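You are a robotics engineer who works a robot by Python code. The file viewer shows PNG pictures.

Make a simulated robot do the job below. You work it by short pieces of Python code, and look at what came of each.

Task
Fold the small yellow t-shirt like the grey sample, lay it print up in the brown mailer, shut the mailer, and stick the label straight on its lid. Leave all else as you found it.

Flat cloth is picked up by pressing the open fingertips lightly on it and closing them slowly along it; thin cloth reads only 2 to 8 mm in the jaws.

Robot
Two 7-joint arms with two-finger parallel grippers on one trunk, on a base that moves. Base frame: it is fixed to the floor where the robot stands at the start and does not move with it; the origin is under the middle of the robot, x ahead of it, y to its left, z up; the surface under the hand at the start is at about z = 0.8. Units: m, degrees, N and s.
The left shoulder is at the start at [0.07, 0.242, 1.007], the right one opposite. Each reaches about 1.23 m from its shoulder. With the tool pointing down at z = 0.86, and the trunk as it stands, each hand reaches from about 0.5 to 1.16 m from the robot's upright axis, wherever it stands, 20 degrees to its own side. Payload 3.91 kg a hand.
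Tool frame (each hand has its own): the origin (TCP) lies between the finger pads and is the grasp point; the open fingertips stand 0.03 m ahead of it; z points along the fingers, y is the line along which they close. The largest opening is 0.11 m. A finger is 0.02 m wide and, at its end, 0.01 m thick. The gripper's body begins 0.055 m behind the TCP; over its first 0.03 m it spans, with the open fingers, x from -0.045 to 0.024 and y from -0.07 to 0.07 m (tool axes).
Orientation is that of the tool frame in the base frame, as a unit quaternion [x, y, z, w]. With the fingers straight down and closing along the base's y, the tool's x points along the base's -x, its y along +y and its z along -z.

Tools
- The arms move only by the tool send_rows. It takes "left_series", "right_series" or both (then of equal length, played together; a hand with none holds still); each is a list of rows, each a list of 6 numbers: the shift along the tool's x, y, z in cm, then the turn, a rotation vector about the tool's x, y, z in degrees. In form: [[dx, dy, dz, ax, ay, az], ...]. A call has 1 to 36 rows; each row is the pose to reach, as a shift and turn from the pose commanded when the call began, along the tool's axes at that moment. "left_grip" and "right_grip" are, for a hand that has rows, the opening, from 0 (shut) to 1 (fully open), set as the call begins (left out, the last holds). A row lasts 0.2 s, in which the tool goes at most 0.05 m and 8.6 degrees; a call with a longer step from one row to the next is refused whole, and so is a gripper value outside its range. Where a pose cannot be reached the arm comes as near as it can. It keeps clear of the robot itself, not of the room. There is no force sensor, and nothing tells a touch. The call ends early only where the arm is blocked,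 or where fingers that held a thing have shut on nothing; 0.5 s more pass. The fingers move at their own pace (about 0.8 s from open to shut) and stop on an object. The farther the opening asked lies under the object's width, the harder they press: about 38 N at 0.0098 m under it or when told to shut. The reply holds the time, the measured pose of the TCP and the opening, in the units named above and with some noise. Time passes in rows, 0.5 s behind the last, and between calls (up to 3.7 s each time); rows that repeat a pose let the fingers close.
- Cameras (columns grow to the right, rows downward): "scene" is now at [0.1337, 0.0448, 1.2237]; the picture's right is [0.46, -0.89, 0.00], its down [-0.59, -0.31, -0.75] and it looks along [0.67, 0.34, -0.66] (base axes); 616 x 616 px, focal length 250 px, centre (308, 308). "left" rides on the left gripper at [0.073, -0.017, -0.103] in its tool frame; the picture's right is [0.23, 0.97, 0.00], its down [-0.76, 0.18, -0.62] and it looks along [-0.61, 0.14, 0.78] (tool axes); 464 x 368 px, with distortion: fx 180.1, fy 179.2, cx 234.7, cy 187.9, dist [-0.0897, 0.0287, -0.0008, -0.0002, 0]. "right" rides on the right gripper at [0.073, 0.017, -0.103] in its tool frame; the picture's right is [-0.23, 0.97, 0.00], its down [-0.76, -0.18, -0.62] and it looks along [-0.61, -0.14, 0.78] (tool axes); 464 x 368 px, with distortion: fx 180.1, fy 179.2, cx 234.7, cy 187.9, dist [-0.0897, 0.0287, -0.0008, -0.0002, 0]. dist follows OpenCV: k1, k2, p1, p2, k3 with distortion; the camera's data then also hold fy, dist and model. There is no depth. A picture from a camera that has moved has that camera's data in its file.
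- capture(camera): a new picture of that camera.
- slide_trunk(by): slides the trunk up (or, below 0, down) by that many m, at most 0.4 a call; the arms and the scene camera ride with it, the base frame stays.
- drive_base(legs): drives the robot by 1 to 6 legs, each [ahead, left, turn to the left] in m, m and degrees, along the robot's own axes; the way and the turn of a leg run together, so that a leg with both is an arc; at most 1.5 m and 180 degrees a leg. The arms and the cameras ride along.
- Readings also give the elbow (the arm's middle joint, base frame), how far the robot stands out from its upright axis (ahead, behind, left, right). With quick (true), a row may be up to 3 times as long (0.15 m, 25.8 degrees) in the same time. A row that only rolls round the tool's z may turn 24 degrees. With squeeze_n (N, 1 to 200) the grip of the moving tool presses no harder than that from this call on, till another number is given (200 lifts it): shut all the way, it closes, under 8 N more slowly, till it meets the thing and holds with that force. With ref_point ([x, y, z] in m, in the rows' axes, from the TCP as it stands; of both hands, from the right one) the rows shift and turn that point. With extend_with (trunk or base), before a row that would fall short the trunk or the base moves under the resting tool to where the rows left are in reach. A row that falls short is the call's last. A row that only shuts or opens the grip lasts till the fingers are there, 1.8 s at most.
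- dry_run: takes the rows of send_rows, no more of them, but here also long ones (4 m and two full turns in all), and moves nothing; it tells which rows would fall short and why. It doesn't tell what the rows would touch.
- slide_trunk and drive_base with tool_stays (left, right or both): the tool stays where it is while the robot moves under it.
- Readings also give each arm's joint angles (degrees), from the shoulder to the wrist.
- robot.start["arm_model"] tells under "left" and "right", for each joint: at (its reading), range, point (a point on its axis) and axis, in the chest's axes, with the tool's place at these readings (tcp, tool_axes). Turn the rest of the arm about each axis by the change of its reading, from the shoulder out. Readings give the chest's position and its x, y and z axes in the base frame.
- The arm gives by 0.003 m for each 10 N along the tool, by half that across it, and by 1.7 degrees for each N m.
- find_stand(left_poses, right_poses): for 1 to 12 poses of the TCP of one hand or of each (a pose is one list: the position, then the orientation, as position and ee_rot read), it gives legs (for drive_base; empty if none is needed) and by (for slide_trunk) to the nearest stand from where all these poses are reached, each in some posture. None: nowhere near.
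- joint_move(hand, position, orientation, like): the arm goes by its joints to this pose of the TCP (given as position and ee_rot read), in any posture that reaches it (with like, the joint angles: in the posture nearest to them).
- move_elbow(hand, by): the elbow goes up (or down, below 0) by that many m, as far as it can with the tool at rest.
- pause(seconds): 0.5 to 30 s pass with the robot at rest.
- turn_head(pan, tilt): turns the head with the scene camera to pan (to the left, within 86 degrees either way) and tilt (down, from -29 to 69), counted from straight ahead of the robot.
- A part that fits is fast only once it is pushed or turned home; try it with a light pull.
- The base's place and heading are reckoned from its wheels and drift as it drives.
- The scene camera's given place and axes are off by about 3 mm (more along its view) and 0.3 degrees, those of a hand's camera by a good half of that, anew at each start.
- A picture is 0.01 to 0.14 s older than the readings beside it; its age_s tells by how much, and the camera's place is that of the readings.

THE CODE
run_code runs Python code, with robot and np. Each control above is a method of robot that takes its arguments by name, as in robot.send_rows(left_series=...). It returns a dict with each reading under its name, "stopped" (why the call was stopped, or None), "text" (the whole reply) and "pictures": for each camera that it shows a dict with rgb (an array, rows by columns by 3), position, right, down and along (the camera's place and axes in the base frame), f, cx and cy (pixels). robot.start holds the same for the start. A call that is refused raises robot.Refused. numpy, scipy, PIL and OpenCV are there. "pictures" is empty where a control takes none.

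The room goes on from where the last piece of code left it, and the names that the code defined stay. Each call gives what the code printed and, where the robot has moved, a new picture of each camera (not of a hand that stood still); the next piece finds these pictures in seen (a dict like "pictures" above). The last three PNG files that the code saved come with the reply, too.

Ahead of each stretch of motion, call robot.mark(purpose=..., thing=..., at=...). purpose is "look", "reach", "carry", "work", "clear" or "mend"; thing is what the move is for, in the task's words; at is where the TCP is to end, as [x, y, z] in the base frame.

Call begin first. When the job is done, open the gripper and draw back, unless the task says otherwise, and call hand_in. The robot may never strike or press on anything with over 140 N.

Request:
begin()

```text
The code runs in /workdir/runs/start0.
clock: 0.0
left_position: [0.4948, 0.7375, 0.9772]
left_ee_rot: [0.0, 1.0, 0.0, 0.0]
left_grip_width: 0.1099
left_joint angles: [-43.1, 80.1, 68.7, 109.2, 90.8, -115.7, 10.8]
left_elbow: [0.04, 0.781, 0.954]
right_position: [0.6311, 0.1152, 1.0409]
right_ee_rot: [0.0, 1.0, -0.001, -0.002]
right_grip_width: 0.1099
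right_joint angles: [107.5, 18.9, -84.3, 104.7, 108.8, -96.3, 87.6]
right_elbow: [0.568, -0.383, 1.168]
trunk travel left (down, up): [-0.452, 0.488]
robot x, y, heading: [-0.0014, 0.0023, -0.2]
stands out: [0.69, 0.27, 0.86, 0.45]
chest position: [0.0072, 0.0048, 1.0062]
chest axes: [[1.0, -0.0002, -0.0071], [0.0002, 1.0, -0.0048], [0.0071, 0.0048, 1.0]]
head pan, tilt: [27.5, 41.0]
at 0 s; pictures: scene, right, left
```

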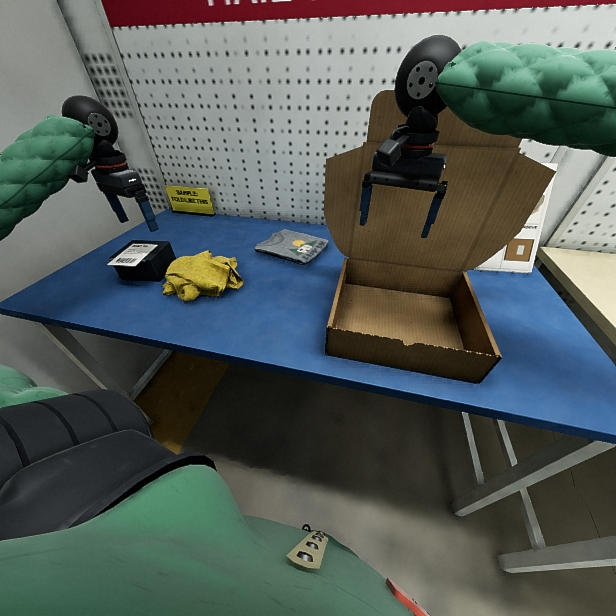

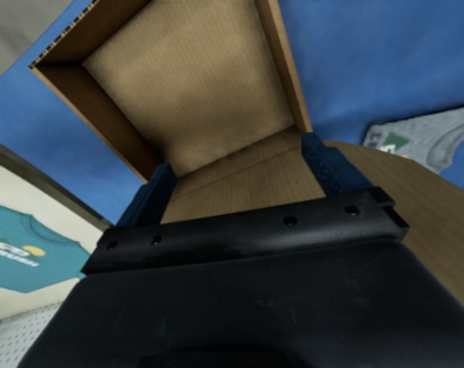

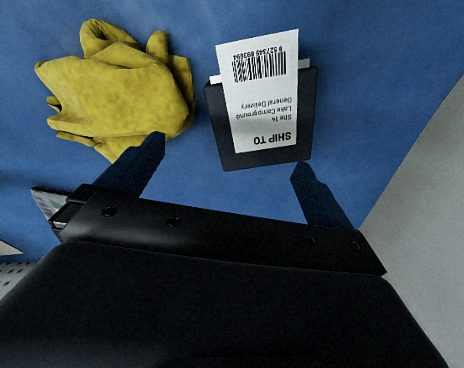

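```python
import numpy as np, cv2
from PIL import Image
print(robot.start.keys())
P=robot.start['pictures']
for k,v in P.items():
    print(k,{a:(b if a!='rgb' else b.shape) for a,b in v.items()})
print(robot.start['arm_model'])
def up(rgb,box,s,name):
    x0,y0,x1,y1=box
    im=Image.fromarray(rgb[y0:y1,x0:x1]).resize(((x1-x0)*s,(y1-y0)*s),Image.LANCZOS); im.save(name)
up(P['scene']['rgb'],(80,160,360,340),4,'a.png')
up(P['scene']['rgb'],(300,70,600,410),3,'b.png')
up(P['left']['rgb'],(0,0,464,260),3,'c.png')
print([m for m in dir(robot) if not m.startswith('_')])
```

```text
dict_keys(['stopped', 'text', 'clock', 'left_position', 'left_ee_rot', 'left_grip_width', 'left_joint angles', 'left_elbow', 'right_position', 'right_ee_rot', 'right_grip_width', 'right_joint angles', 'right_elbow', 'trunk travel left (down, up)', 'robot x, y, heading', 'stands out', 'chest position', 'chest axes', 'head pan, tilt', 'pictures', 'arm_model'])
scene {'position': array([0.1337, 0.0448, 1.2237]), 'right': array([ 0.4608, -0.8875,  0.001 ]), 'down': array([-0.5873, -0.3058, -0.7494]), 'along': array([ 0.6654,  0.3448, -0.6621]), 'f': 249.7, 'cx': 308.0, 'cy': 308.0, 'age_s': 0.04, 'rgb': (616, 616, 3)}
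right {'position': array([0.558 , 0.1315, 1.1449]), 'right': array([ 2.291e-01,  9.734e-01, -9.000e-04]), 'down': array([ 0.7624, -0.1789,  0.622 ]), 'along': array([ 0.6052, -0.1431, -0.7831]), 'f': 180.1, 'cx': 234.7, 'cy': 187.9, 'fy': 179.2, 'dist': array([-0.0897,  0.0287, -0.0008, -0.0002,  0.    ]), 'model': 'radial', 'age_s': 0.037, 'rgb': (368, 464, 3)}
left {'position': array([0.4212, 0.72  , 1.0809]), 'right': array([-2.243e-01,  9.745e-01,  8.000e-04]), 'down': array([0.7608, 0.1746, 0.625 ]), 'along': array([ 0.609 ,  0.1409, -0.7806]), 'f': 180.1, 'cx': 234.7, 'cy': 187.9, 'fy': 179.2, 'dist': array([-0.0897,  0.0287, -0.0008, -0.0002,  0.    ]), 'model': 'radial', 'age_s': 0.048, 'rgb': (368, 464, 3)}
{'left': {'at': [-43.12, 80.07, 68.74, 109.18, 90.84, -115.72, 10.83], 'range': [[-66.0, 170.0], [-23.0, 147.0], [-147.0, 147.0], [2.0, 144.0], [-164.0, 164.0], [-115.0, 115.0], [-172.0, 172.0]], 'point': [[0.0628, 0.151, 0.0019], [0.0628, 0.2377, 0.0023], [0.0438, 0.3976, -0.0175], [0.0325, 0.7766, -0.0477], [0.1795, 0.7853, 0.0244], [0.4776, 0.7262, 0.1757], [0.4785, 0.7267, 0.1207]], 'axis': [[0.0, -1.0, -0.0048], [0.7348, 0.0033, -0.6783], [0.117, -0.9856, 0.122], [0.4425, -0.0582, -0.8949], [-0.8782, 0.174, -0.4456], [-0.1881, -0.9821, -0.0128], [-0.0151, -0.0101, 0.9998]], 'slides': [False, False, False, False, False, False, False], 'tcp': [0.4805, 0.7281, -0.0143], 'tool_axes': [[-0.9999, 0.0004, -0.0151], [0.0003, 0.9999, 0.0102], [0.0151, 0.0101, -0.9998]]}, 'right': {'at': [107.54, 18.95, -84.32, 104.74, 108.83, -96.28, 87.65], 'range': [[-66.0, 170.0], [-23.0, 147.0], [-147.0, 147.0], [2.0, 144.0], [-164.0, 164.0], [-115.0, 115.0], [-172.0, 172.0]], 'point': [[0.0628, -0.1607, 0.0004], [0.0628, -0.2473, 0.0], [0.2088, -0.3002, 0.047], [0.5597, -0.3888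, 0.1641], [0.6008, -0.2331, 0.1952], [0.614, 0.1037, 0.2353], [0.6146, 0.1042, 0.1803]], 'axis': [[0.0, -1.0, -0.0048], [0.3081, 0.0046, -0.9513], [0.8998, -0.3261, 0.2899], [-0.3372, -0.0982, 0.9363], [0.0388, 0.9923, 0.118], [0.9991, -0.0403, 0.0108], [0.0111, 0.0082, -0.9999]], 'slides': [False, False, False, False, False, False, False], 'tcp': [0.6161, 0.1053, 0.0453], 'tool_axes': [[-0.9999, -0.0007, -0.0111], [-0.0008, 1.0, 0.0082], [0.0111, 0.0082, -0.9999]]}}
['Refused', 'start']
at 0 s; pictures: a.png, b.png, c.png
```

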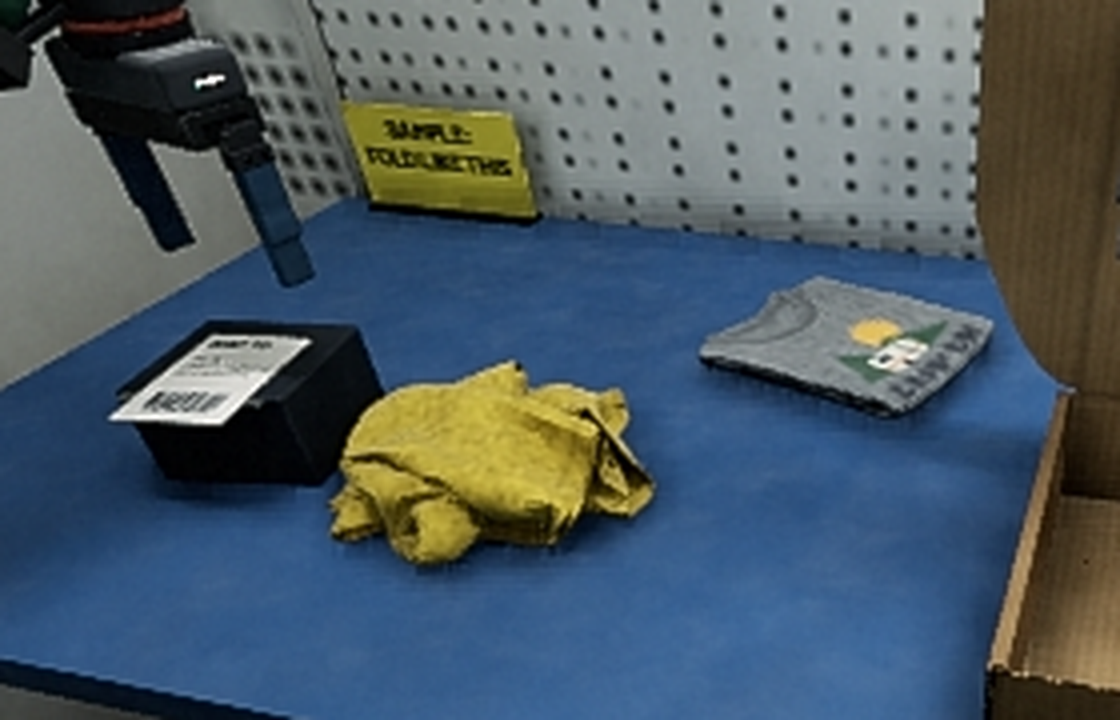

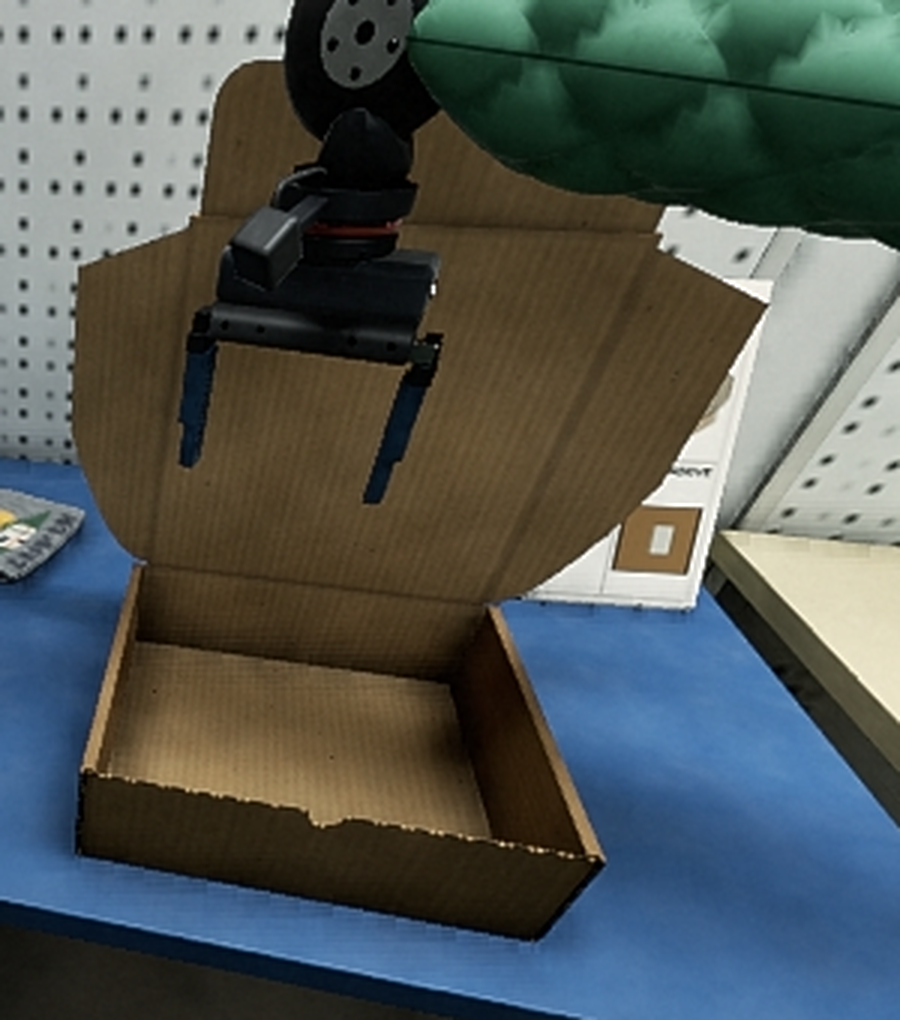

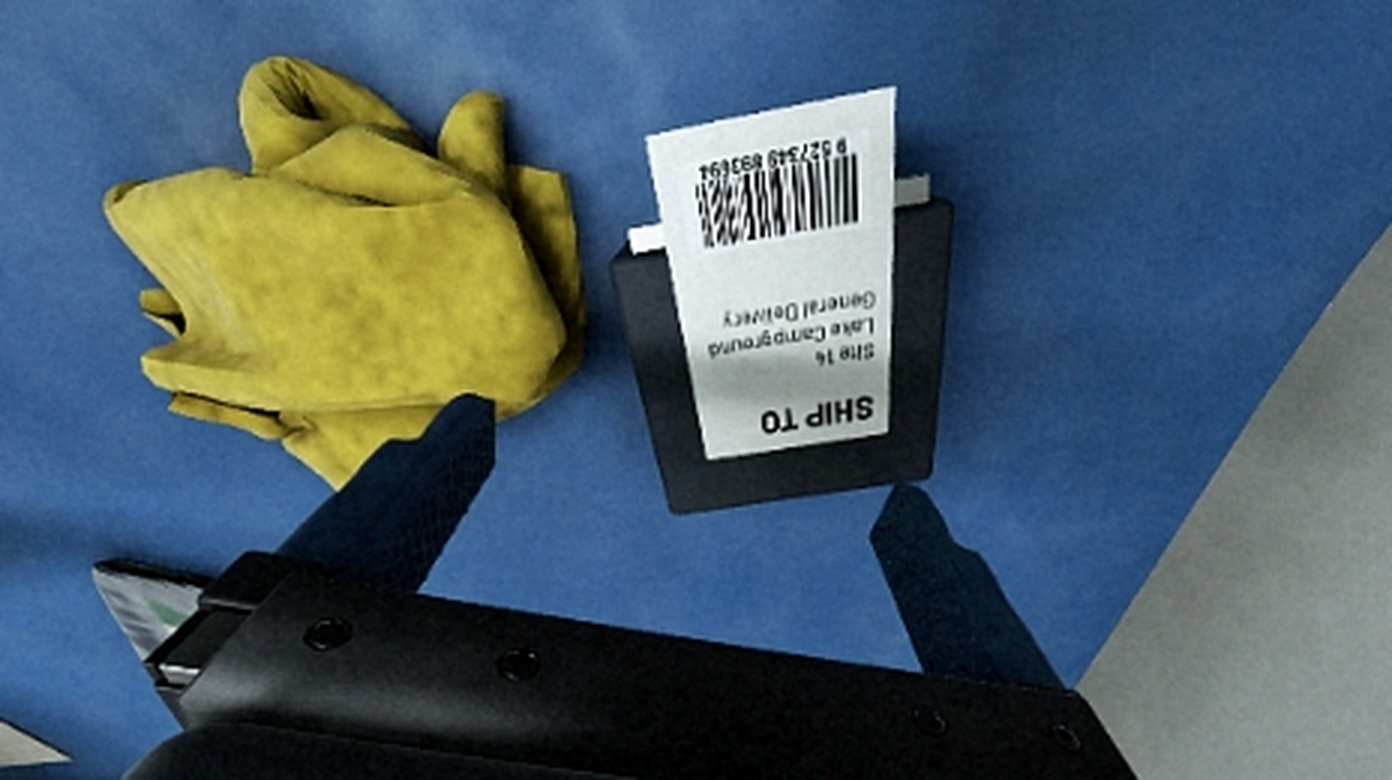

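```python
from scipy.spatial.transform import Rotation as R
def camK(c):
    K=np.array([[c['f'],0,c['cx']],[0,c.get('fy',c['f']),c['cy']],[0,0,1.]]); d=np.array(c.get('dist',np.zeros(5)),float); return K,d
def camR(c): return np.array([c['right'],c['down'],c['along']])
def proj(c,p):
    p=np.atleast_2d(np.array(p,float)); q=(p-c['position'])@camR(c).T
    x=q[:,0]/q[:,2]; y=q[:,1]/q[:,2]; K,d=camK(c)
    r2=x*x+y*y; rad=1+d[0]*r2+d[1]*r2*r2+d[4]*r2**3
    xd=x*rad+2*d[2]*x*y+d[3]*(r2+2*x*x); yd=y*rad+d[2]*(r2+2*y*y)+2*d[3]*x*y
    uv=np.stack([K[0,0]*xd+K[0,2],K[1,1]*yd+K[1,2]],1); uv[q[:,2]<=0.005]=-1e4; uv[r2>4.5]=-1e4
    return uv
def ray(c,uv):
    K,d=camK(c); n=cv2.undistortPointsIter(np.array([[uv]],float),K,d,None,None,(cv2.TERM_CRITERIA_COUNT,60,0))[0,0]
    v=camR(c).T@np.array([n[0],n[1],1.]); return v/np.linalg.norm(v)
def onz(c,uv,z):
    v=ray(c,uv); return c['position']+v*(z-c['position'][2])/v[2]
def tri(*obs):
    A=np.zeros((3,3)); b=np.zeros(3)
    for c,uv in obs:
        v=ray(c,uv); M=np.eye(3)-np.outer(v,v); A+=M; b+=M@c['position']
    p=np.linalg.solve(A,b)
    return p,[float(np.linalg.norm(np.cross(p-c['position'],ray(c,uv)))) for c,uv in obs]
def top(c,z,xr,yr,res=0.001,name=None,grid=0.05):
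    # image: up=+x, right=-y
    xs=np.arange(xr[1],xr[0],-res); ys=np.arange(yr[1],yr[0],-res)
    X,Y=np.meshgrid(xs,ys,indexing='ij'); p=np.stack([X.ravel(),Y.ravel(),np.full(X.size,z)],1)
    uv=proj(c,p).astype(np.float32).reshape(X.shape+(2,))
    im=cv2.remap(c['rgb'],uv[...,0],uv[...,1],cv2.INTER_CUBIC)
    if grid:
        im=im.copy(); ov=im.copy()
        for gx in np.arange(np.ceil(xr[0]/grid)*grid,xr[1],grid):
            r=int(round((xr[1]-gx)/res)); cv2.line(ov,(0,r),(im.shape[1],r),(255,255,255),1); cv2.putText(im,'%.2f'%gx,(2,r-2),0,0.4,(255,80,80),1);cv2.putText(ov,'%.2f'%gx,(2,r-2),0,0.4,(255,80,80),1)
        for gy in np.arange(np.ceil(yr[0]/grid)*grid,yr[1],grid):
            r=int(round((yr[1]-gy)/res)); cv2.line(ov,(r,0),(r,im.shape[0]),(255,255,255),1); cv2.putText(im,'%.2f'%gy,(r+2,12),0,0.4,(255,80,80),1);cv2.putText(ov,'%.2f'%gy,(r+2,12),0,0.4,(255,80,80),1)
        im=cv2.addWeighted(im,0.75,ov,0.25,0)
    if name: Image.fromarray(im).save(name)
    return im
S0=P['scene'];L0=P['left'];R0=P['right']
# label corners
for s,l in [((80+110/4,160+418/4),(896/3,87/3)),((80+222/4,160+424/4),(646/3,135/3)),((80+312/4,160+339/4),(706/3,459/3)),((80+211/4,160+335/4),(889/3,432/3))]:
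    print(tri((S0,s),(L0,l)))
top(S0,0.8,(0.25,1.1),(-0.45,1.1),0.00125,'a.png')
up(R0['rgb'],(0,0,464,368),3,'b.png')
```

```text
(array([0.39298695, 0.77123996, 0.87587287]), [0.0008057030770011675, 0.0008057030770010909])
(array([0.42211141, 0.70124261, 0.87487157]), [0.001422324443150155, 0.0014223244431502205])
(array([0.52618559, 0.74463851, 0.87702441]), [0.0010986327040948768, 0.0010986327040947942])
(array([0.49583602, 0.81442638, 0.87801947]), [0.0005109571112228748, 0.0005109571112229715])
at 0 s; pictures: a.png, b.png
```

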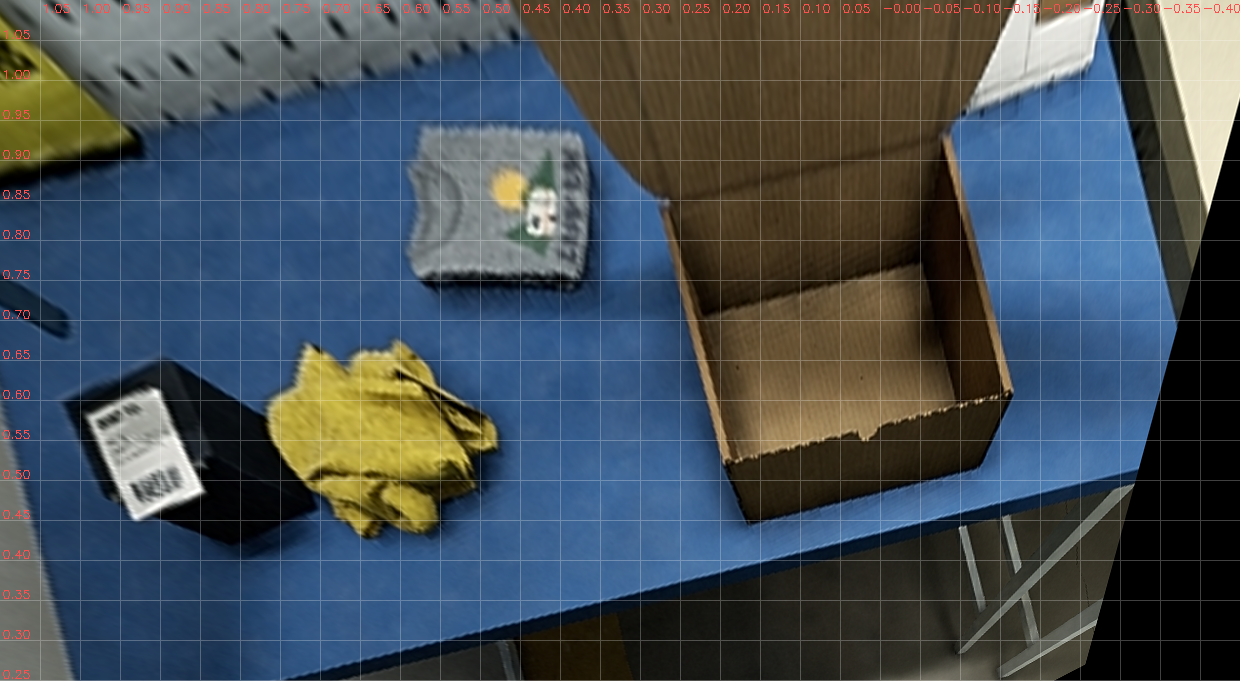

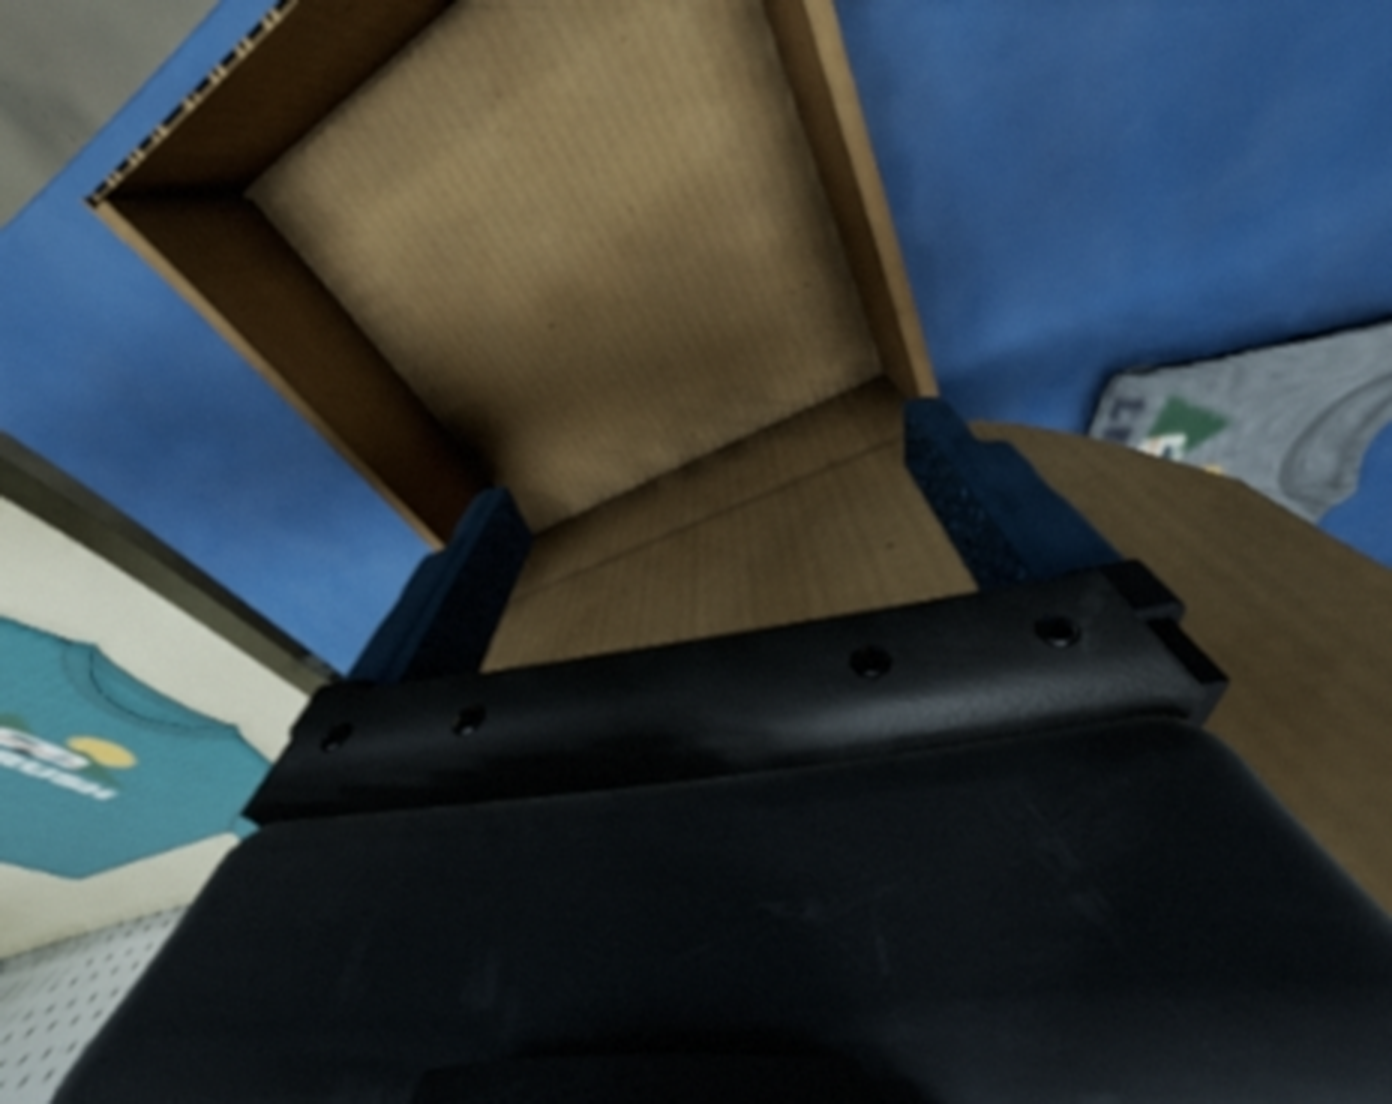

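```python
robot.mark(purpose="look",thing="the benches and the instruction card",at=[0.631,0.115,1.041])
r=robot.turn_head(pan=-30,tilt=25); print(r['text'])
c=robot.capture(camera='scene')['pictures']['scene']; S1=c
up(c['rgb'],(0,100,616,500),2,'a.png')
```

```text
clock: 1.7
left_position: [0.4946, 0.7374, 0.9771]
left_ee_rot: [0.0, 1.0, 0.0, 0.0]
left_grip_width: 0.1099
left_joint angles: [-43.1, 80.1, 68.7, 109.2, 90.9, -115.8, 10.8]
left_elbow: [0.04, 0.781, 0.954]
right_position: [0.6311, 0.1152, 1.0409]
right_ee_rot: [0.0, 1.0, -0.001, -0.002]
right_grip_width: 0.1099
right_joint angles: [107.5, 18.9, -84.3, 104.7, 108.9, -96.4, 87.6]
right_elbow: [0.568, -0.383, 1.168]
trunk travel left (down, up): [-0.452, 0.488]
robot x, y, heading: [-0.0014, 0.0023, -0.2]
stands out: [0.69, 0.27, 0.86, 0.45]
chest position: [0.0072, 0.0048, 1.0062]
chest axes: [[1.0, -0.0002, -0.0071], [0.0002, 1.0, -0.0048], [0.0071, 0.0048, 1.0]]
head pan, tilt: [-30.0, 25.1]
at 2 s; pictures: scene, a.png
```

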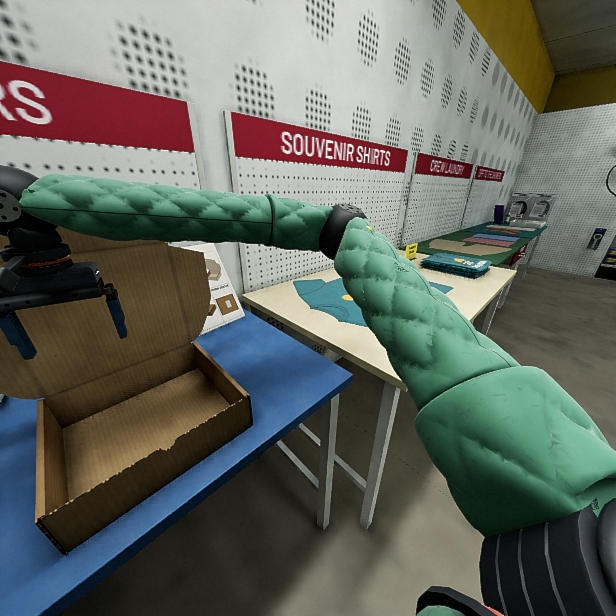

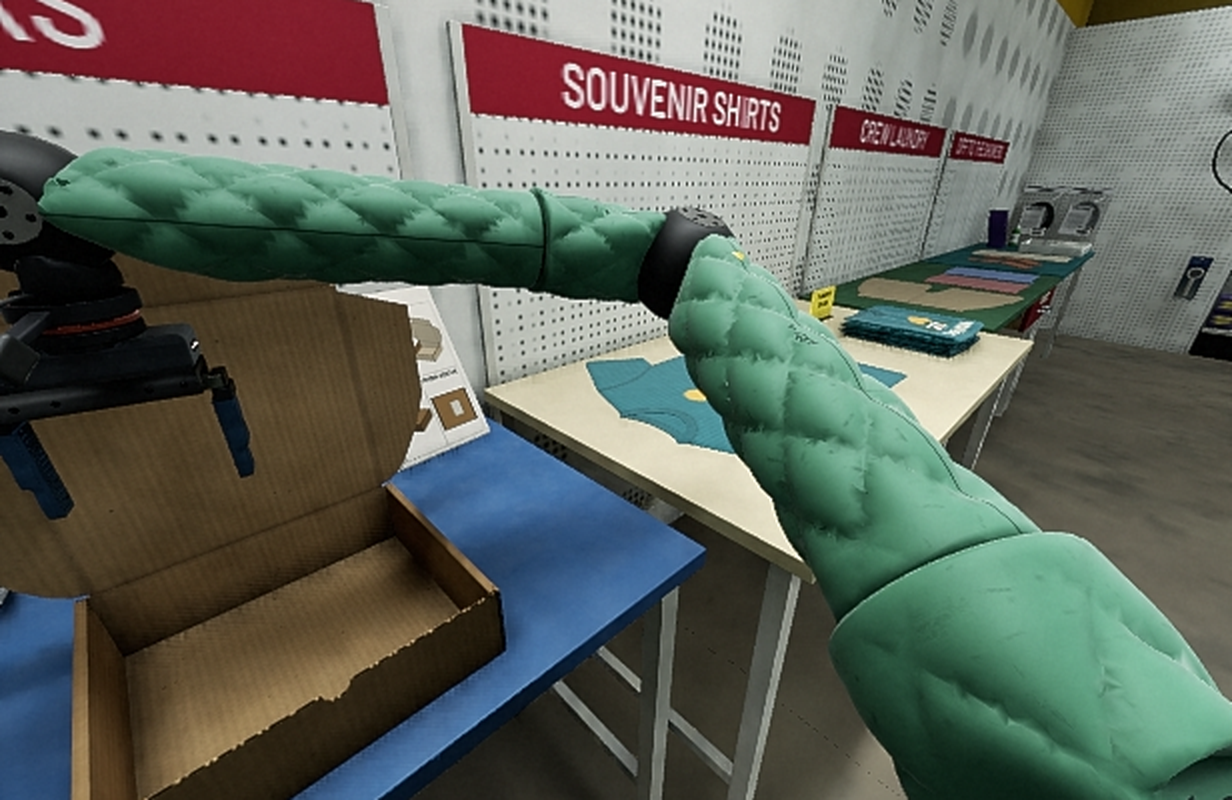

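```python
robot.mark(purpose="look",thing="the yellow t-shirt and the room at the left",at=[0.495,0.737,0.977])
r=robot.turn_head(pan=58,tilt=38); print(r['text'])
c=robot.capture(camera='scene')['pictures']['scene']; S2=c
up(c['rgb'],(0,0,616,616),2,'a.png')
```

```text
clock: 3.7
left_position: [0.4947, 0.7374, 0.9771]
left_ee_rot: [0.0, 1.0, 0.0, 0.0]
left_grip_width: 0.1099
left_joint angles: [-43.1, 80.1, 68.7, 109.2, 90.9, -115.8, 10.8]
left_elbow: [0.04, 0.781, 0.954]
right_position: [0.6311, 0.1152, 1.0409]
right_ee_rot: [0.0, 1.0, -0.001, -0.002]
right_grip_width: 0.1099
right_joint angles: [107.5, 18.9, -84.3, 104.7, 108.9, -96.4, 87.6]
right_elbow: [0.568, -0.383, 1.168]
trunk travel left (down, up): [-0.452, 0.488]
robot x, y, heading: [-0.0014, 0.0023, -0.2]
stands out: [0.69, 0.27, 0.86, 0.45]
chest position: [0.0072, 0.0048, 1.0062]
chest axes: [[1.0, -0.0002, -0.0071], [0.0002, 1.0, -0.0048], [0.0071, 0.0048, 1.0]]
head pan, tilt: [58.1, 38.0]
at 4 s; pictures: scene, a.png
```

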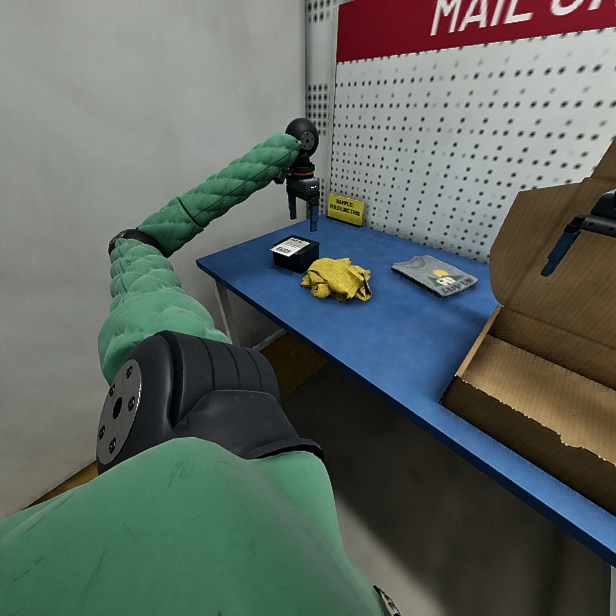

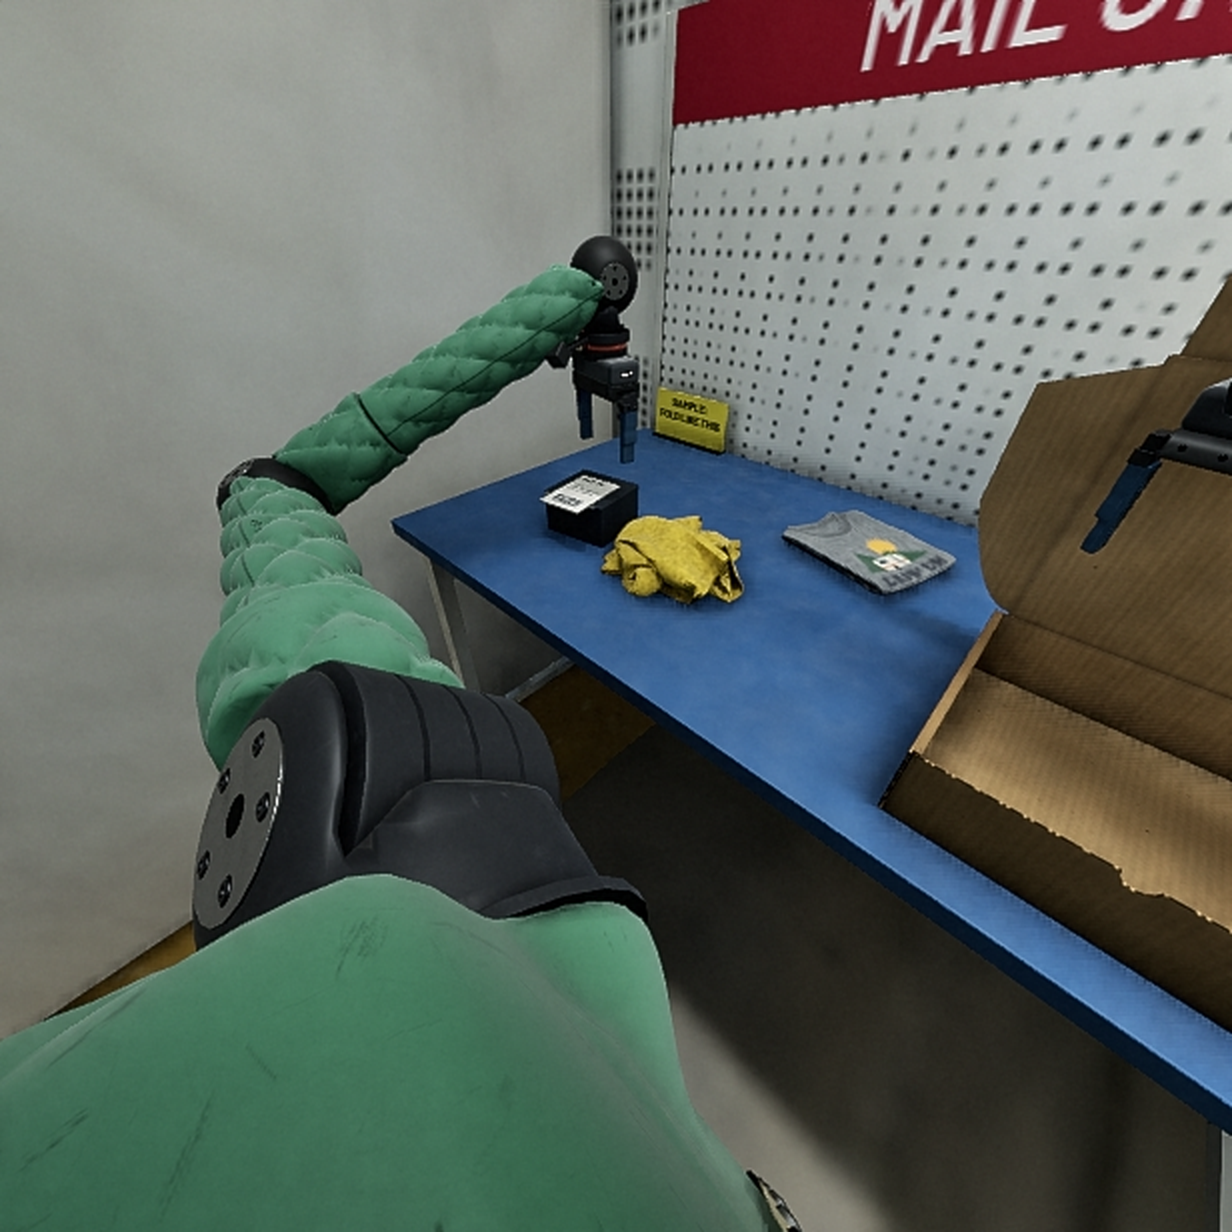

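```python
th=np.radians(14.0)
EA=np.array([np.cos(th),np.sin(th),0]);EL=np.array([-np.sin(th),np.cos(th),0]);EZ=np.array([0,0,1.])
def T(p): p=np.array(p); return np.round(np.array([p@EA,p@EL,p[2]]),4)
for uv in [(50/2,1017/2),(190/2,922/2),(520/2,700/2),(570/2,668/2)]:
    print('wall',T(onz(S2,uv,0.0)))
for uv in [(392/2,521/2),(645/2,430/2),(1232/2,1105/2),(975/2,527/2)]:
    print('table',T(onz(S2,uv,0.8)))
print('right corner',T(onz(S1,(705/2,100+548/2),0.8)))
# box corners by triangulation S0-R0
def s0(x,y): return (300+x/3,70+y/3)
for n,s,r_ in [('front right top',s0(603,860),(88/3,203/3)),('back left floor',s0(137,641),(883/3,375/3)),('back right floor',s0(450,684),(535/3,533/3)),('backleft top',s0(137,563),(936/3,397/3))]:
    p,e=tri((S0,s),(R0,r_)); print(n,T(p),e)
# holder
for n,s,l in [('holder top back right',(80+357/4,160+326/4),(672/3,514/3)),('holder top back left',(80+209/4,160+321/4),(932/3,476/3))]:
    p,e=tri((S0,s),(L0,l)); print(n,T(p),e)
print('holder bottom', T(onz(S0,(80+165/4,160+480/4),0.8)),T(onz(S0,(80+322/4,160+484/4),0.8)))
for s in [(700,352),(820,277),(993,322),(905,412)]:
    print('sample',T(onz(S0,(80+s[0]/4,160+s[1]/4),0.812)))
up(S2['rgb'],(380,240,490,310),10,'a.png')
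up(S2['rgb'],(290,245,385,315),12,'b.png')
```

```text
wall [-0.4583  1.0505  0.    ]
wall [-0.2229  1.0514  0.    ]
wall [0.6941 1.0481 0.    ]
wall [0.9065 1.0412 0.    ]
table [0.4241 0.9132 0.8   ]
table [1.1146 0.9105 0.8   ]
table [ 0.4213 -0.1829  0.8   ]
table [1.1267 0.1447 0.8   ]
right corner [ 0.4228 -0.5327  0.8   ]
front right top [ 0.4673 -0.2423  0.8864] [0.0005390734662471029, 0.0005390734662469995]
back left floor [0.7278 0.0409 0.8055] [4.4104184407212915e-07, 4.410418441089423e-07]
back right floor [ 0.7258 -0.2343  0.8063] [0.001128607259457452, 0.0011286072594575499]
backleft top [0.7062 0.0476 0.9004] [0.00030099385647322486, 0.00030099385647332547]
holder top back right [0.7196 0.5793 0.875 ] [0.0011355086991861204, 0.0011355086991861217]
holder top back left [0.701  0.6943 0.8751] [0.0010384486692878042, 0.0010384486692878241]
holder bottom [0.5999 0.6834 0.8   ] [0.6223 0.5683 0.8   ]
sample [0.8529 0.3673 0.812 ]
sample [1.021  0.3127 0.812 ]
sample [0.9667 0.1334 0.812 ]
sample [0.7994 0.1738 0.812 ]
at 4 s; pictures: a.png, b.png
```

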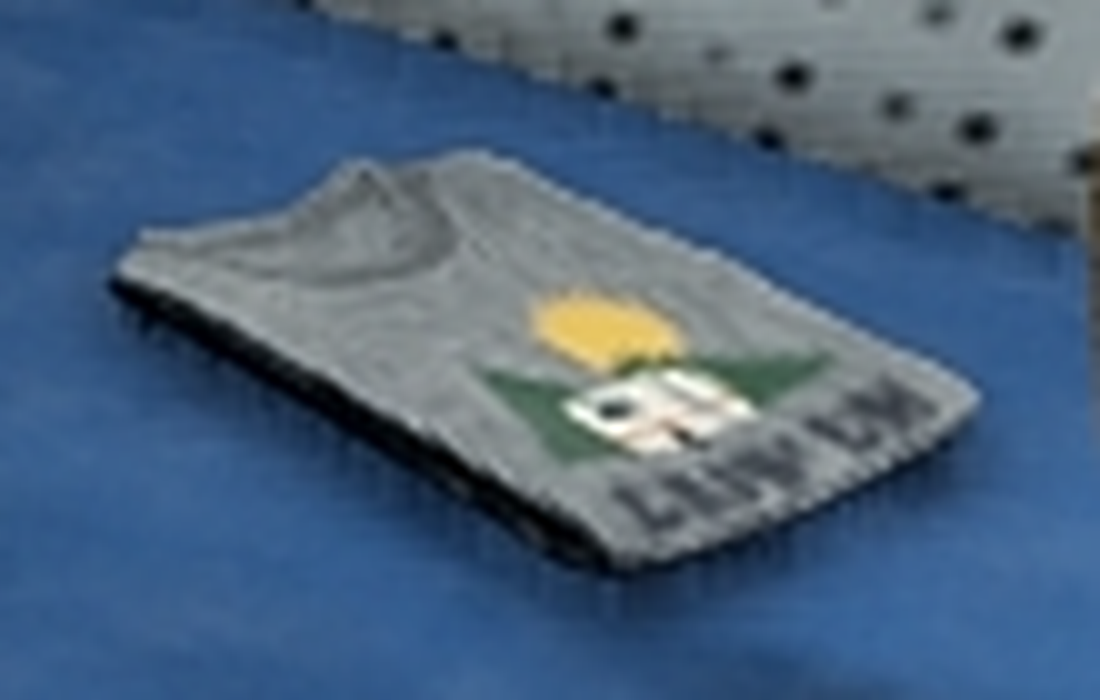

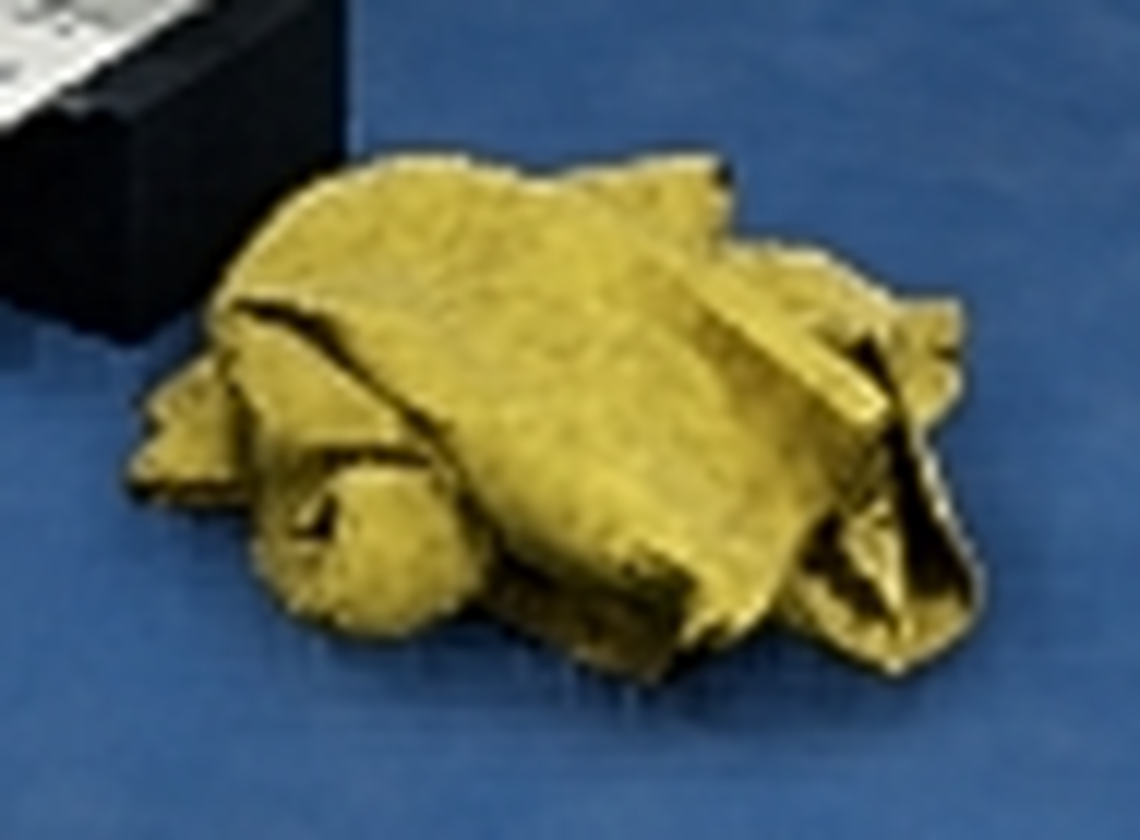

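```python
from scipy.optimize import least_squares
AM=robot.start['arm_model']
def fk(hand,q,pts=False):
    m=AM[hand]; Rm=np.eye(3); t=np.zeros(3); out=[]
    for i in range(7):
        ax=np.array(m['axis'][i]); ax=ax/np.linalg.norm(ax); p=np.array(m['point'][i])
        out.append(Rm@p+t)
        Ri=R.from_rotvec(ax*np.radians(q[i]-m['at'][i])).as_matrix()
        t=t+Rm@(p-Ri@p); Rm=Rm@Ri
    tcp=Rm@np.array(m['tcp'])+t; A=Rm@np.array(m['tool_axes']).T
    return (tcp,A,np.array(out)) if pts else (tcp,A)
st=robot.start
Cp=np.array(st['chest position']);CA=np.array(st['chest axes']).T
for h in ['left','right']:
    p,A,pts=fk(h,st[h+'_joint angles'],True); print(Cp+CA@p,st[h+'_position']); print(np.round(CA@A,3)); print(np.round(Cp+pts@CA.T,3))
    print('upper',np.linalg.norm(pts[3]-pts[1]),'fore',np.linalg.norm(pts[5]-pts[3]),'wrist',np.linalg.norm(p-pts[5]))
def ik(hand,p,A,q0,w=0.002):
    rng=np.array(AM[hand]['range']); q0=np.clip(np.array(q0,float),rng[:,0]+0.5,rng[:,1]-0.5)
    def f(q):
        t,B=fk(hand,q); return np.r_[(t-p)*10,R.from_matrix(B@A.T).as_rotvec()*2,w*np.radians(q-q0)]
    s=least_squares(f,q0,bounds=(rng[:,0],rng[:,1]),x_scale=50)
    return s.x,np.linalg.norm(s.fun[:6])
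```

```text
[0.48802691 0.73251545 0.9850029 ] [0.4948, 0.7375, 0.9772]
[[-1.     0.002  0.008]
 [ 0.002  1.     0.006]
 [-0.008  0.006 -1.   ]]
[[0.07  0.156 1.007]
 [0.07  0.242 1.007]
 [0.051 0.402 0.987]
 [0.04  0.781 0.955]
 [0.187 0.79  1.026]
 [0.486 0.731 1.175]
 [0.487 0.732 1.12 ]]
upper 0.5420620812333324 fore 0.5005614129053908 wrist 0.1900316289473038
[0.62374884 0.11062929 1.04642511] [0.6311, 0.1152, 1.0409]
[[-1.    -0.002  0.004]
 [-0.002  1.     0.003]
 [-0.004  0.003 -1.   ]]
[[ 0.07  -0.156  1.007]
 [ 0.07  -0.243  1.007]
 [ 0.216 -0.295  1.053]
 [ 0.568 -0.383  1.168]
 [ 0.61  -0.227  1.198]
 [ 0.623  0.11   1.236]
 [ 0.623  0.11   1.181]]
upper 0.5420891707379244 fore 0.5005738493084657 wrist 0.19001834121995856
at 4 s; pictures: none, as the robot has not moved
```

```python
RT=np.array([EA,EL,EZ]).T   # table->base
def B(p): return RT@np.array(p,float)
R0t=np.array([[-1,0,0],[0,1,0],[0,0,-1.]])
def Rz(d): return R.from_euler('z',d,degrees=True).as_matrix()
def Ry(d): return R.from_euler('y',d,degrees=True).as_matrix()
def Rx(d): return R.from_euler('x',d,degrees=True).as_matrix()
def ori(yaw=0,pitch=0,roll=0,spin=0):
    # table frame. pitch>0: fingers lean ahead (+a before yaw); roll>0: fingers lean to +l; spin about tool z
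    return Rz(yaw)@Ry(-pitch)@Rx(roll)@R0t@Rz(spin)
state=dict(robot.start)
cmd={}
def meas(h,r=None):
    r=r or state
    return RT.T@np.array(r[h+'_position']), RT.T@R.from_quat(r[h+'_ee_rot']).as_matrix()
def sync(hs=('left','right')):
    for h in hs: cmd[h]=meas(h)
def upd(r):
    for k,v in r.items():
        if k not in('pictures',): state[k]=v
    return r
def show():
    print('t',state['clock'],'stopped',state['stopped'],'base',state['robot x, y, heading'],'chest',T(state['chest position']))
    for h in('left','right'):
        p,A=meas(h); print(h,np.round(p,4),'z',np.round(A[:,2],2),'y',np.round(A[:,1],2),'w',state[h+'_grip_width'],'elbow',T(state[h+'_elbow']),'q',state[h+'_joint angles'],'err mm',np.round((p-cmd[h][0])*1000,1))
sync()
def simarm(h,p,A,q0,chest,heading=0):
    Rc=Rz(heading); q,e=ik(h,Rc.T@(np.array(p)-chest),Rc.T@A,q0); _,_,pts=fk(h,q,True)
    return q,e,chest+pts@Rc.T
q=state['left_joint angles']; p,A=cmd['left']
for s in np.linspace(0,1,5):
    q,e,pts=simarm('left',p,A,q,np.array([0.008,0.003,1.006+0.22*s]),-14); print(np.round(q),round(e,3),np.round(pts[3],2))
for s in np.linspace(0,1,5):
    q,e,pts=simarm('left',p,A,q,np.array([0.008-0.06*s,0.25*s,1.226]),-14+14*s); print(np.round(q),round(e,3),np.round(pts[3],2))
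```

```text
[ -44.   80.   68.  108.   91. -114.   10.] 0.0 [0.23 0.75 0.96]
[ -46.   78.   64.  110.   88. -110.   10.] 0.0 [0.21 0.75 1.  ]
[ -48.   76.   61.  111.   86. -105.    9.] 0.0 [0.2  0.75 1.04]
[-50.  75.  57. 111.  84. -99.   8.] 0.0 [0.19 0.75 1.09]
[-52.  75.  52. 110.  82. -93.   8.] 0.0 [0.18 0.75 1.14]
[-52.  75.  52. 110.  81. -94.   8.] 0.0 [0.18 0.75 1.14]
[-54.  87.  48. 112.  86. -85.  16.] 0.0 [0.21 0.81 1.21]
[-59. 100.  48. 113.  91. -78.  23.] 0.0 [0.25 0.86 1.27]
[-64. 112.  50. 112.  94. -73.  29.] 0.0 [0.29 0.9  1.31]
[-66. 124.  51. 110.  97. -68.  34.] 0.0 [0.32 0.92 1.35]
at 4 s; pictures: none, as the robot has not moved
```

```python
from scipy.ndimage import gaussian_filter1d
from scipy.spatial.transform import Slerp
def plan(wp,v=0.04,w=7.0,smooth=0.6):
    """wp: dict hand-> list of (pos,R or None); v may be list per segment. returns dict hand->list of poses"""
    hs=list(wp); n=len(wp[hs[0]]); K={}
    for h in hs:
        K[h]=[cmd[h]]
        for p,A in wp[h]: K[h].append((np.array(p,float) if p is not None else K[h][-1][0], A if A is not None else K[h][-1][1]))
    vs=v if isinstance(v,(list,tuple)) else [v]*n
    t=[0]
    for i in range(n):
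        d=max(max(np.linalg.norm(K[h][i+1][0]-K[h][i][0])/vs[i], np.degrees(R.from_matrix(K[h][i+1][1]@K[h][i][1].T).magnitude())/w) for h in hs)
        t.append(t[-1]+max(d,0.05))
    t=np.array(t); pad=2*smooth; N=max(1,int(np.ceil(t[-1]+2*pad*0.75))); tt=np.linspace(-pad*0.75,t[-1]+pad*0.75,N+1)[1:]
    dt=0.02; td=np.arange(-4*smooth-1,t[-1]+4*smooth+1,dt); tc=np.clip(td,0,t[-1]); out={}
    for h in hs:
        Pp=np.array([k[0] for k in K[h]]); pd=np.stack([np.interp(tc,t,Pp[:,j]) for j in range(3)],1)
        qd=Slerp(t,R.from_matrix(np.array([k[1] for k in K[h]])))(tc).as_quat()
        for i in range(1,len(qd)):
            if qd[i]@qd[i-1]<0: qd[i]*=-1
        if smooth>0: pd=gaussian_filter1d(pd,smooth/dt,axis=0,mode='nearest'); qd=gaussian_filter1d(qd,smooth/dt,axis=0,mode='nearest')
        o=[(np.array([np.interp(x,td,pd[:,j]) for j in range(3)]),R.from_quat([np.interp(x,td,qd[:,j]) for j in range(4)]).as_matrix()) for x in tt]
        o[-1]=K[h][-1]; out[h]=o
    return out
def torows(h,poses):
    p0,A0=cmd[h]; return [[float(x) for x in np.r_[A0.T@(p-p0)*100,np.degrees(R.from_matrix(A0.T@A).as_rotvec())]] for p,A in poses]
def play(ps,grip=None,verbose=True,**kw):
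    n=len(next(iter(ps.values()))); i=0; nc=int(np.ceil(n/36)); sz=int(np.ceil(n/nc))
    while i<n:
        a={h+'_series':torows(h,ps[h][i:i+sz]) for h in ps}
        if grip and i==0:
            for h,g in grip.items(): a[h+'_grip']=float(g)
        r=upd(robot.send_rows(**a,**kw))
        if r['stopped']:
            print('STOPPED',r['text']); sync(list(ps)); break
        for h in ps: cmd[h]=ps[h][min(i+sz,n)-1]
        i+=sz
    if verbose: show()
    return r
def dry(ps):
    n=len(next(iter(ps.values()))); idx=np.unique(np.linspace(0,n-1,min(n,36)).round().astype(int))
    r=robot.dry_run(**{h+'_series':torows(h,[ps[h][i] for i in idx]) for h in ps}); print('dry:',n,'rows;',r['text'][:700]); return r
def go(left=None,right=None,grip=None,v=0.04,w=7.0,smooth=0.6,**kw):
    wp={h:x for h,x in(('left',left),('right',right)) if x}
    return play(plan(wp,v,w,smooth),grip,**kw)
def grip(g,n=1,**kw):
    return play({h:[cmd[h]]*n for h in g},g,**kw)
def mark(purpose,thing,at): robot.mark(purpose=purpose,thing=thing,at=[float(x) for x in B(at)])
def toT(c):
    c=dict(c)
    for k in('position','right','down','along'): c[k]=RT.T@np.array(c[k])
    return c
def cap(cam,n=3):
    cs=[robot.capture(camera=cam)['pictures'][cam] for _ in range(n)]
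    c=toT(cs[-1]); c['rgb']=np.mean([x['rgb'].astype(float) for x in cs],0).round().astype(np.uint8); return c
S0,S1,S2,L0,R0=[toT(c) for c in (S0,S1,S2,L0,R0)]
mark('reach','the yellow t-shirt',cmd['left'][0])
r=upd(robot.slide_trunk(by=0.2,tool_stays='both')); print(r['text']); show()
```

```text
clock: 7.2
left_position: [0.4944, 0.7376, 0.9761]
left_ee_rot: [0.0, 1.0, 0.0, 0.0]
left_grip_width: 0.1099
left_joint angles: [-50.8, 74.0, 55.8, 112.1, 81.8, -97.0, 8.6]
left_elbow: [-0.009, 0.771, 1.115]
right_position: [0.631, 0.1154, 1.0401]
right_ee_rot: [0.0, 1.0, -0.001, -0.002]
right_grip_width: 0.1099
right_joint angles: [96.8, 19.5, -94.1, 110.2, 95.3, -85.9, 90.2]
right_elbow: [0.589, -0.389, 1.266]
trunk travel left (down, up): [-0.652, 0.288]
robot x, y, heading: [-0.0014, 0.0023, -0.2]
stands out: [0.7, 0.27, 0.85, 0.45]
chest position: [0.0084, 0.0058, 1.2059]
chest axes: [[1.0, -0.0002, -0.0069], [0.0002, 1.0, -0.0048], [0.0069, 0.0048, 1.0]]
head pan, tilt: [58.1, 38.0]
t 7.2 stopped None base [-0.0014, 0.0023, -0.2] chest [0.0096 0.0036 1.2059]
left [0.6582 0.5961 0.9761] z [ 0.  0. -1.] y [0.24 0.97 0.  ] w 0.1099 elbow [0.1778 0.7503 1.115 ] q [-50.8, 74.0, 55.8, 112.1, 81.8, -97.0, 8.6] err mm [-0.4  0.2 -1.1]
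right [ 0.6402 -0.0407  1.0401] z [-0. -0. -1.] y [ 0.24  0.97 -0.  ] w 0.1099 elbow [ 0.4774 -0.5199  1.266 ] q [96.8, 19.5, -94.1, 110.2, 95.3, -85.9, 90.2] err mm [-0.   0.2 -0.8]
at 7 s; pictures: scene
```

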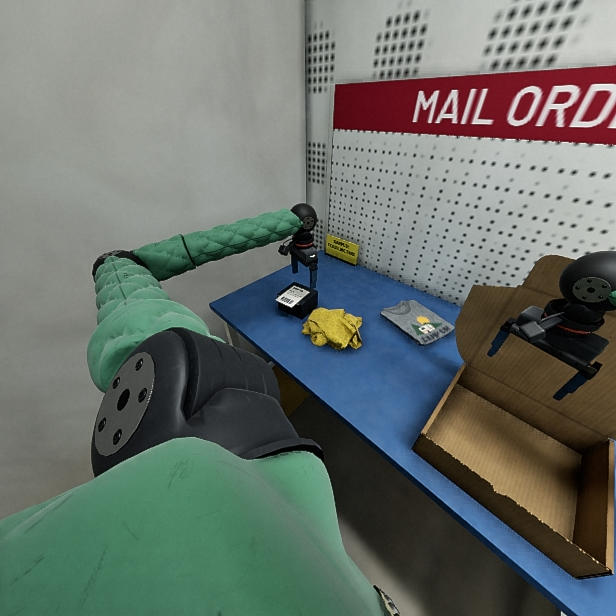

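```python
mark('reach','the yellow t-shirt',(0.70,0.47,0.985))
ps=plan({'left':[((0.70,0.48,0.985),ori(0))],'right':[((0.65,0.25,0.95),ori(80))]})
dry(ps)
```

```text
dry: 16 rows; every row is in reach
at 7 s; pictures: scene
```

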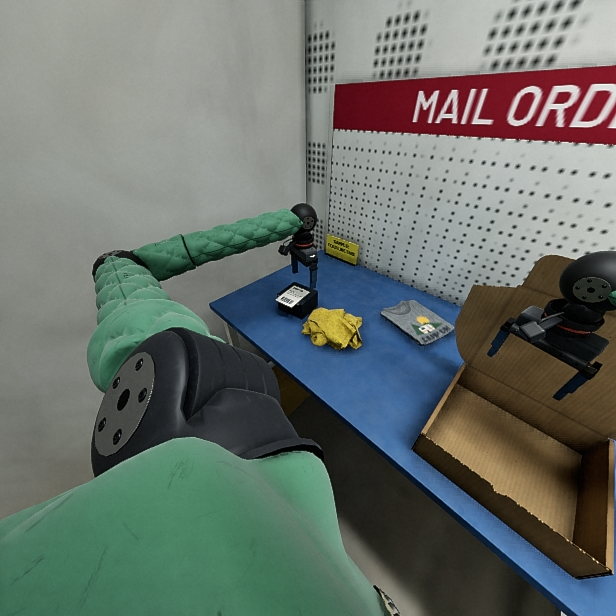

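```python
S3=cap('scene'); up(S3['rgb'],(400,230,616,616),4,'a.png')
for n,a,b in [('left wing top corner',(326,159),(470,285.5)),('back-left top',(345.7,257.7),(466,362.5))]:
    print(n,tri((S0,a),(S3,b)))
print(tri((S2,(1036/2,383/2)),(S3,(470,285.5))))
```

```text
left wing top corner (array([0.7243951 , 0.11611101, 1.11187523]), [0.003856690024612274, 0.0038566900246124127])
back-left top (array([0.74764756, 0.05026433, 0.87669998]), [0.0001809512986732965, 0.00018095129867334956])
(array([0.72042903, 0.11693596, 1.11295989]), [0.0025191903376726855, 0.0025191903376727116])
at 7 s; pictures: a.png
```

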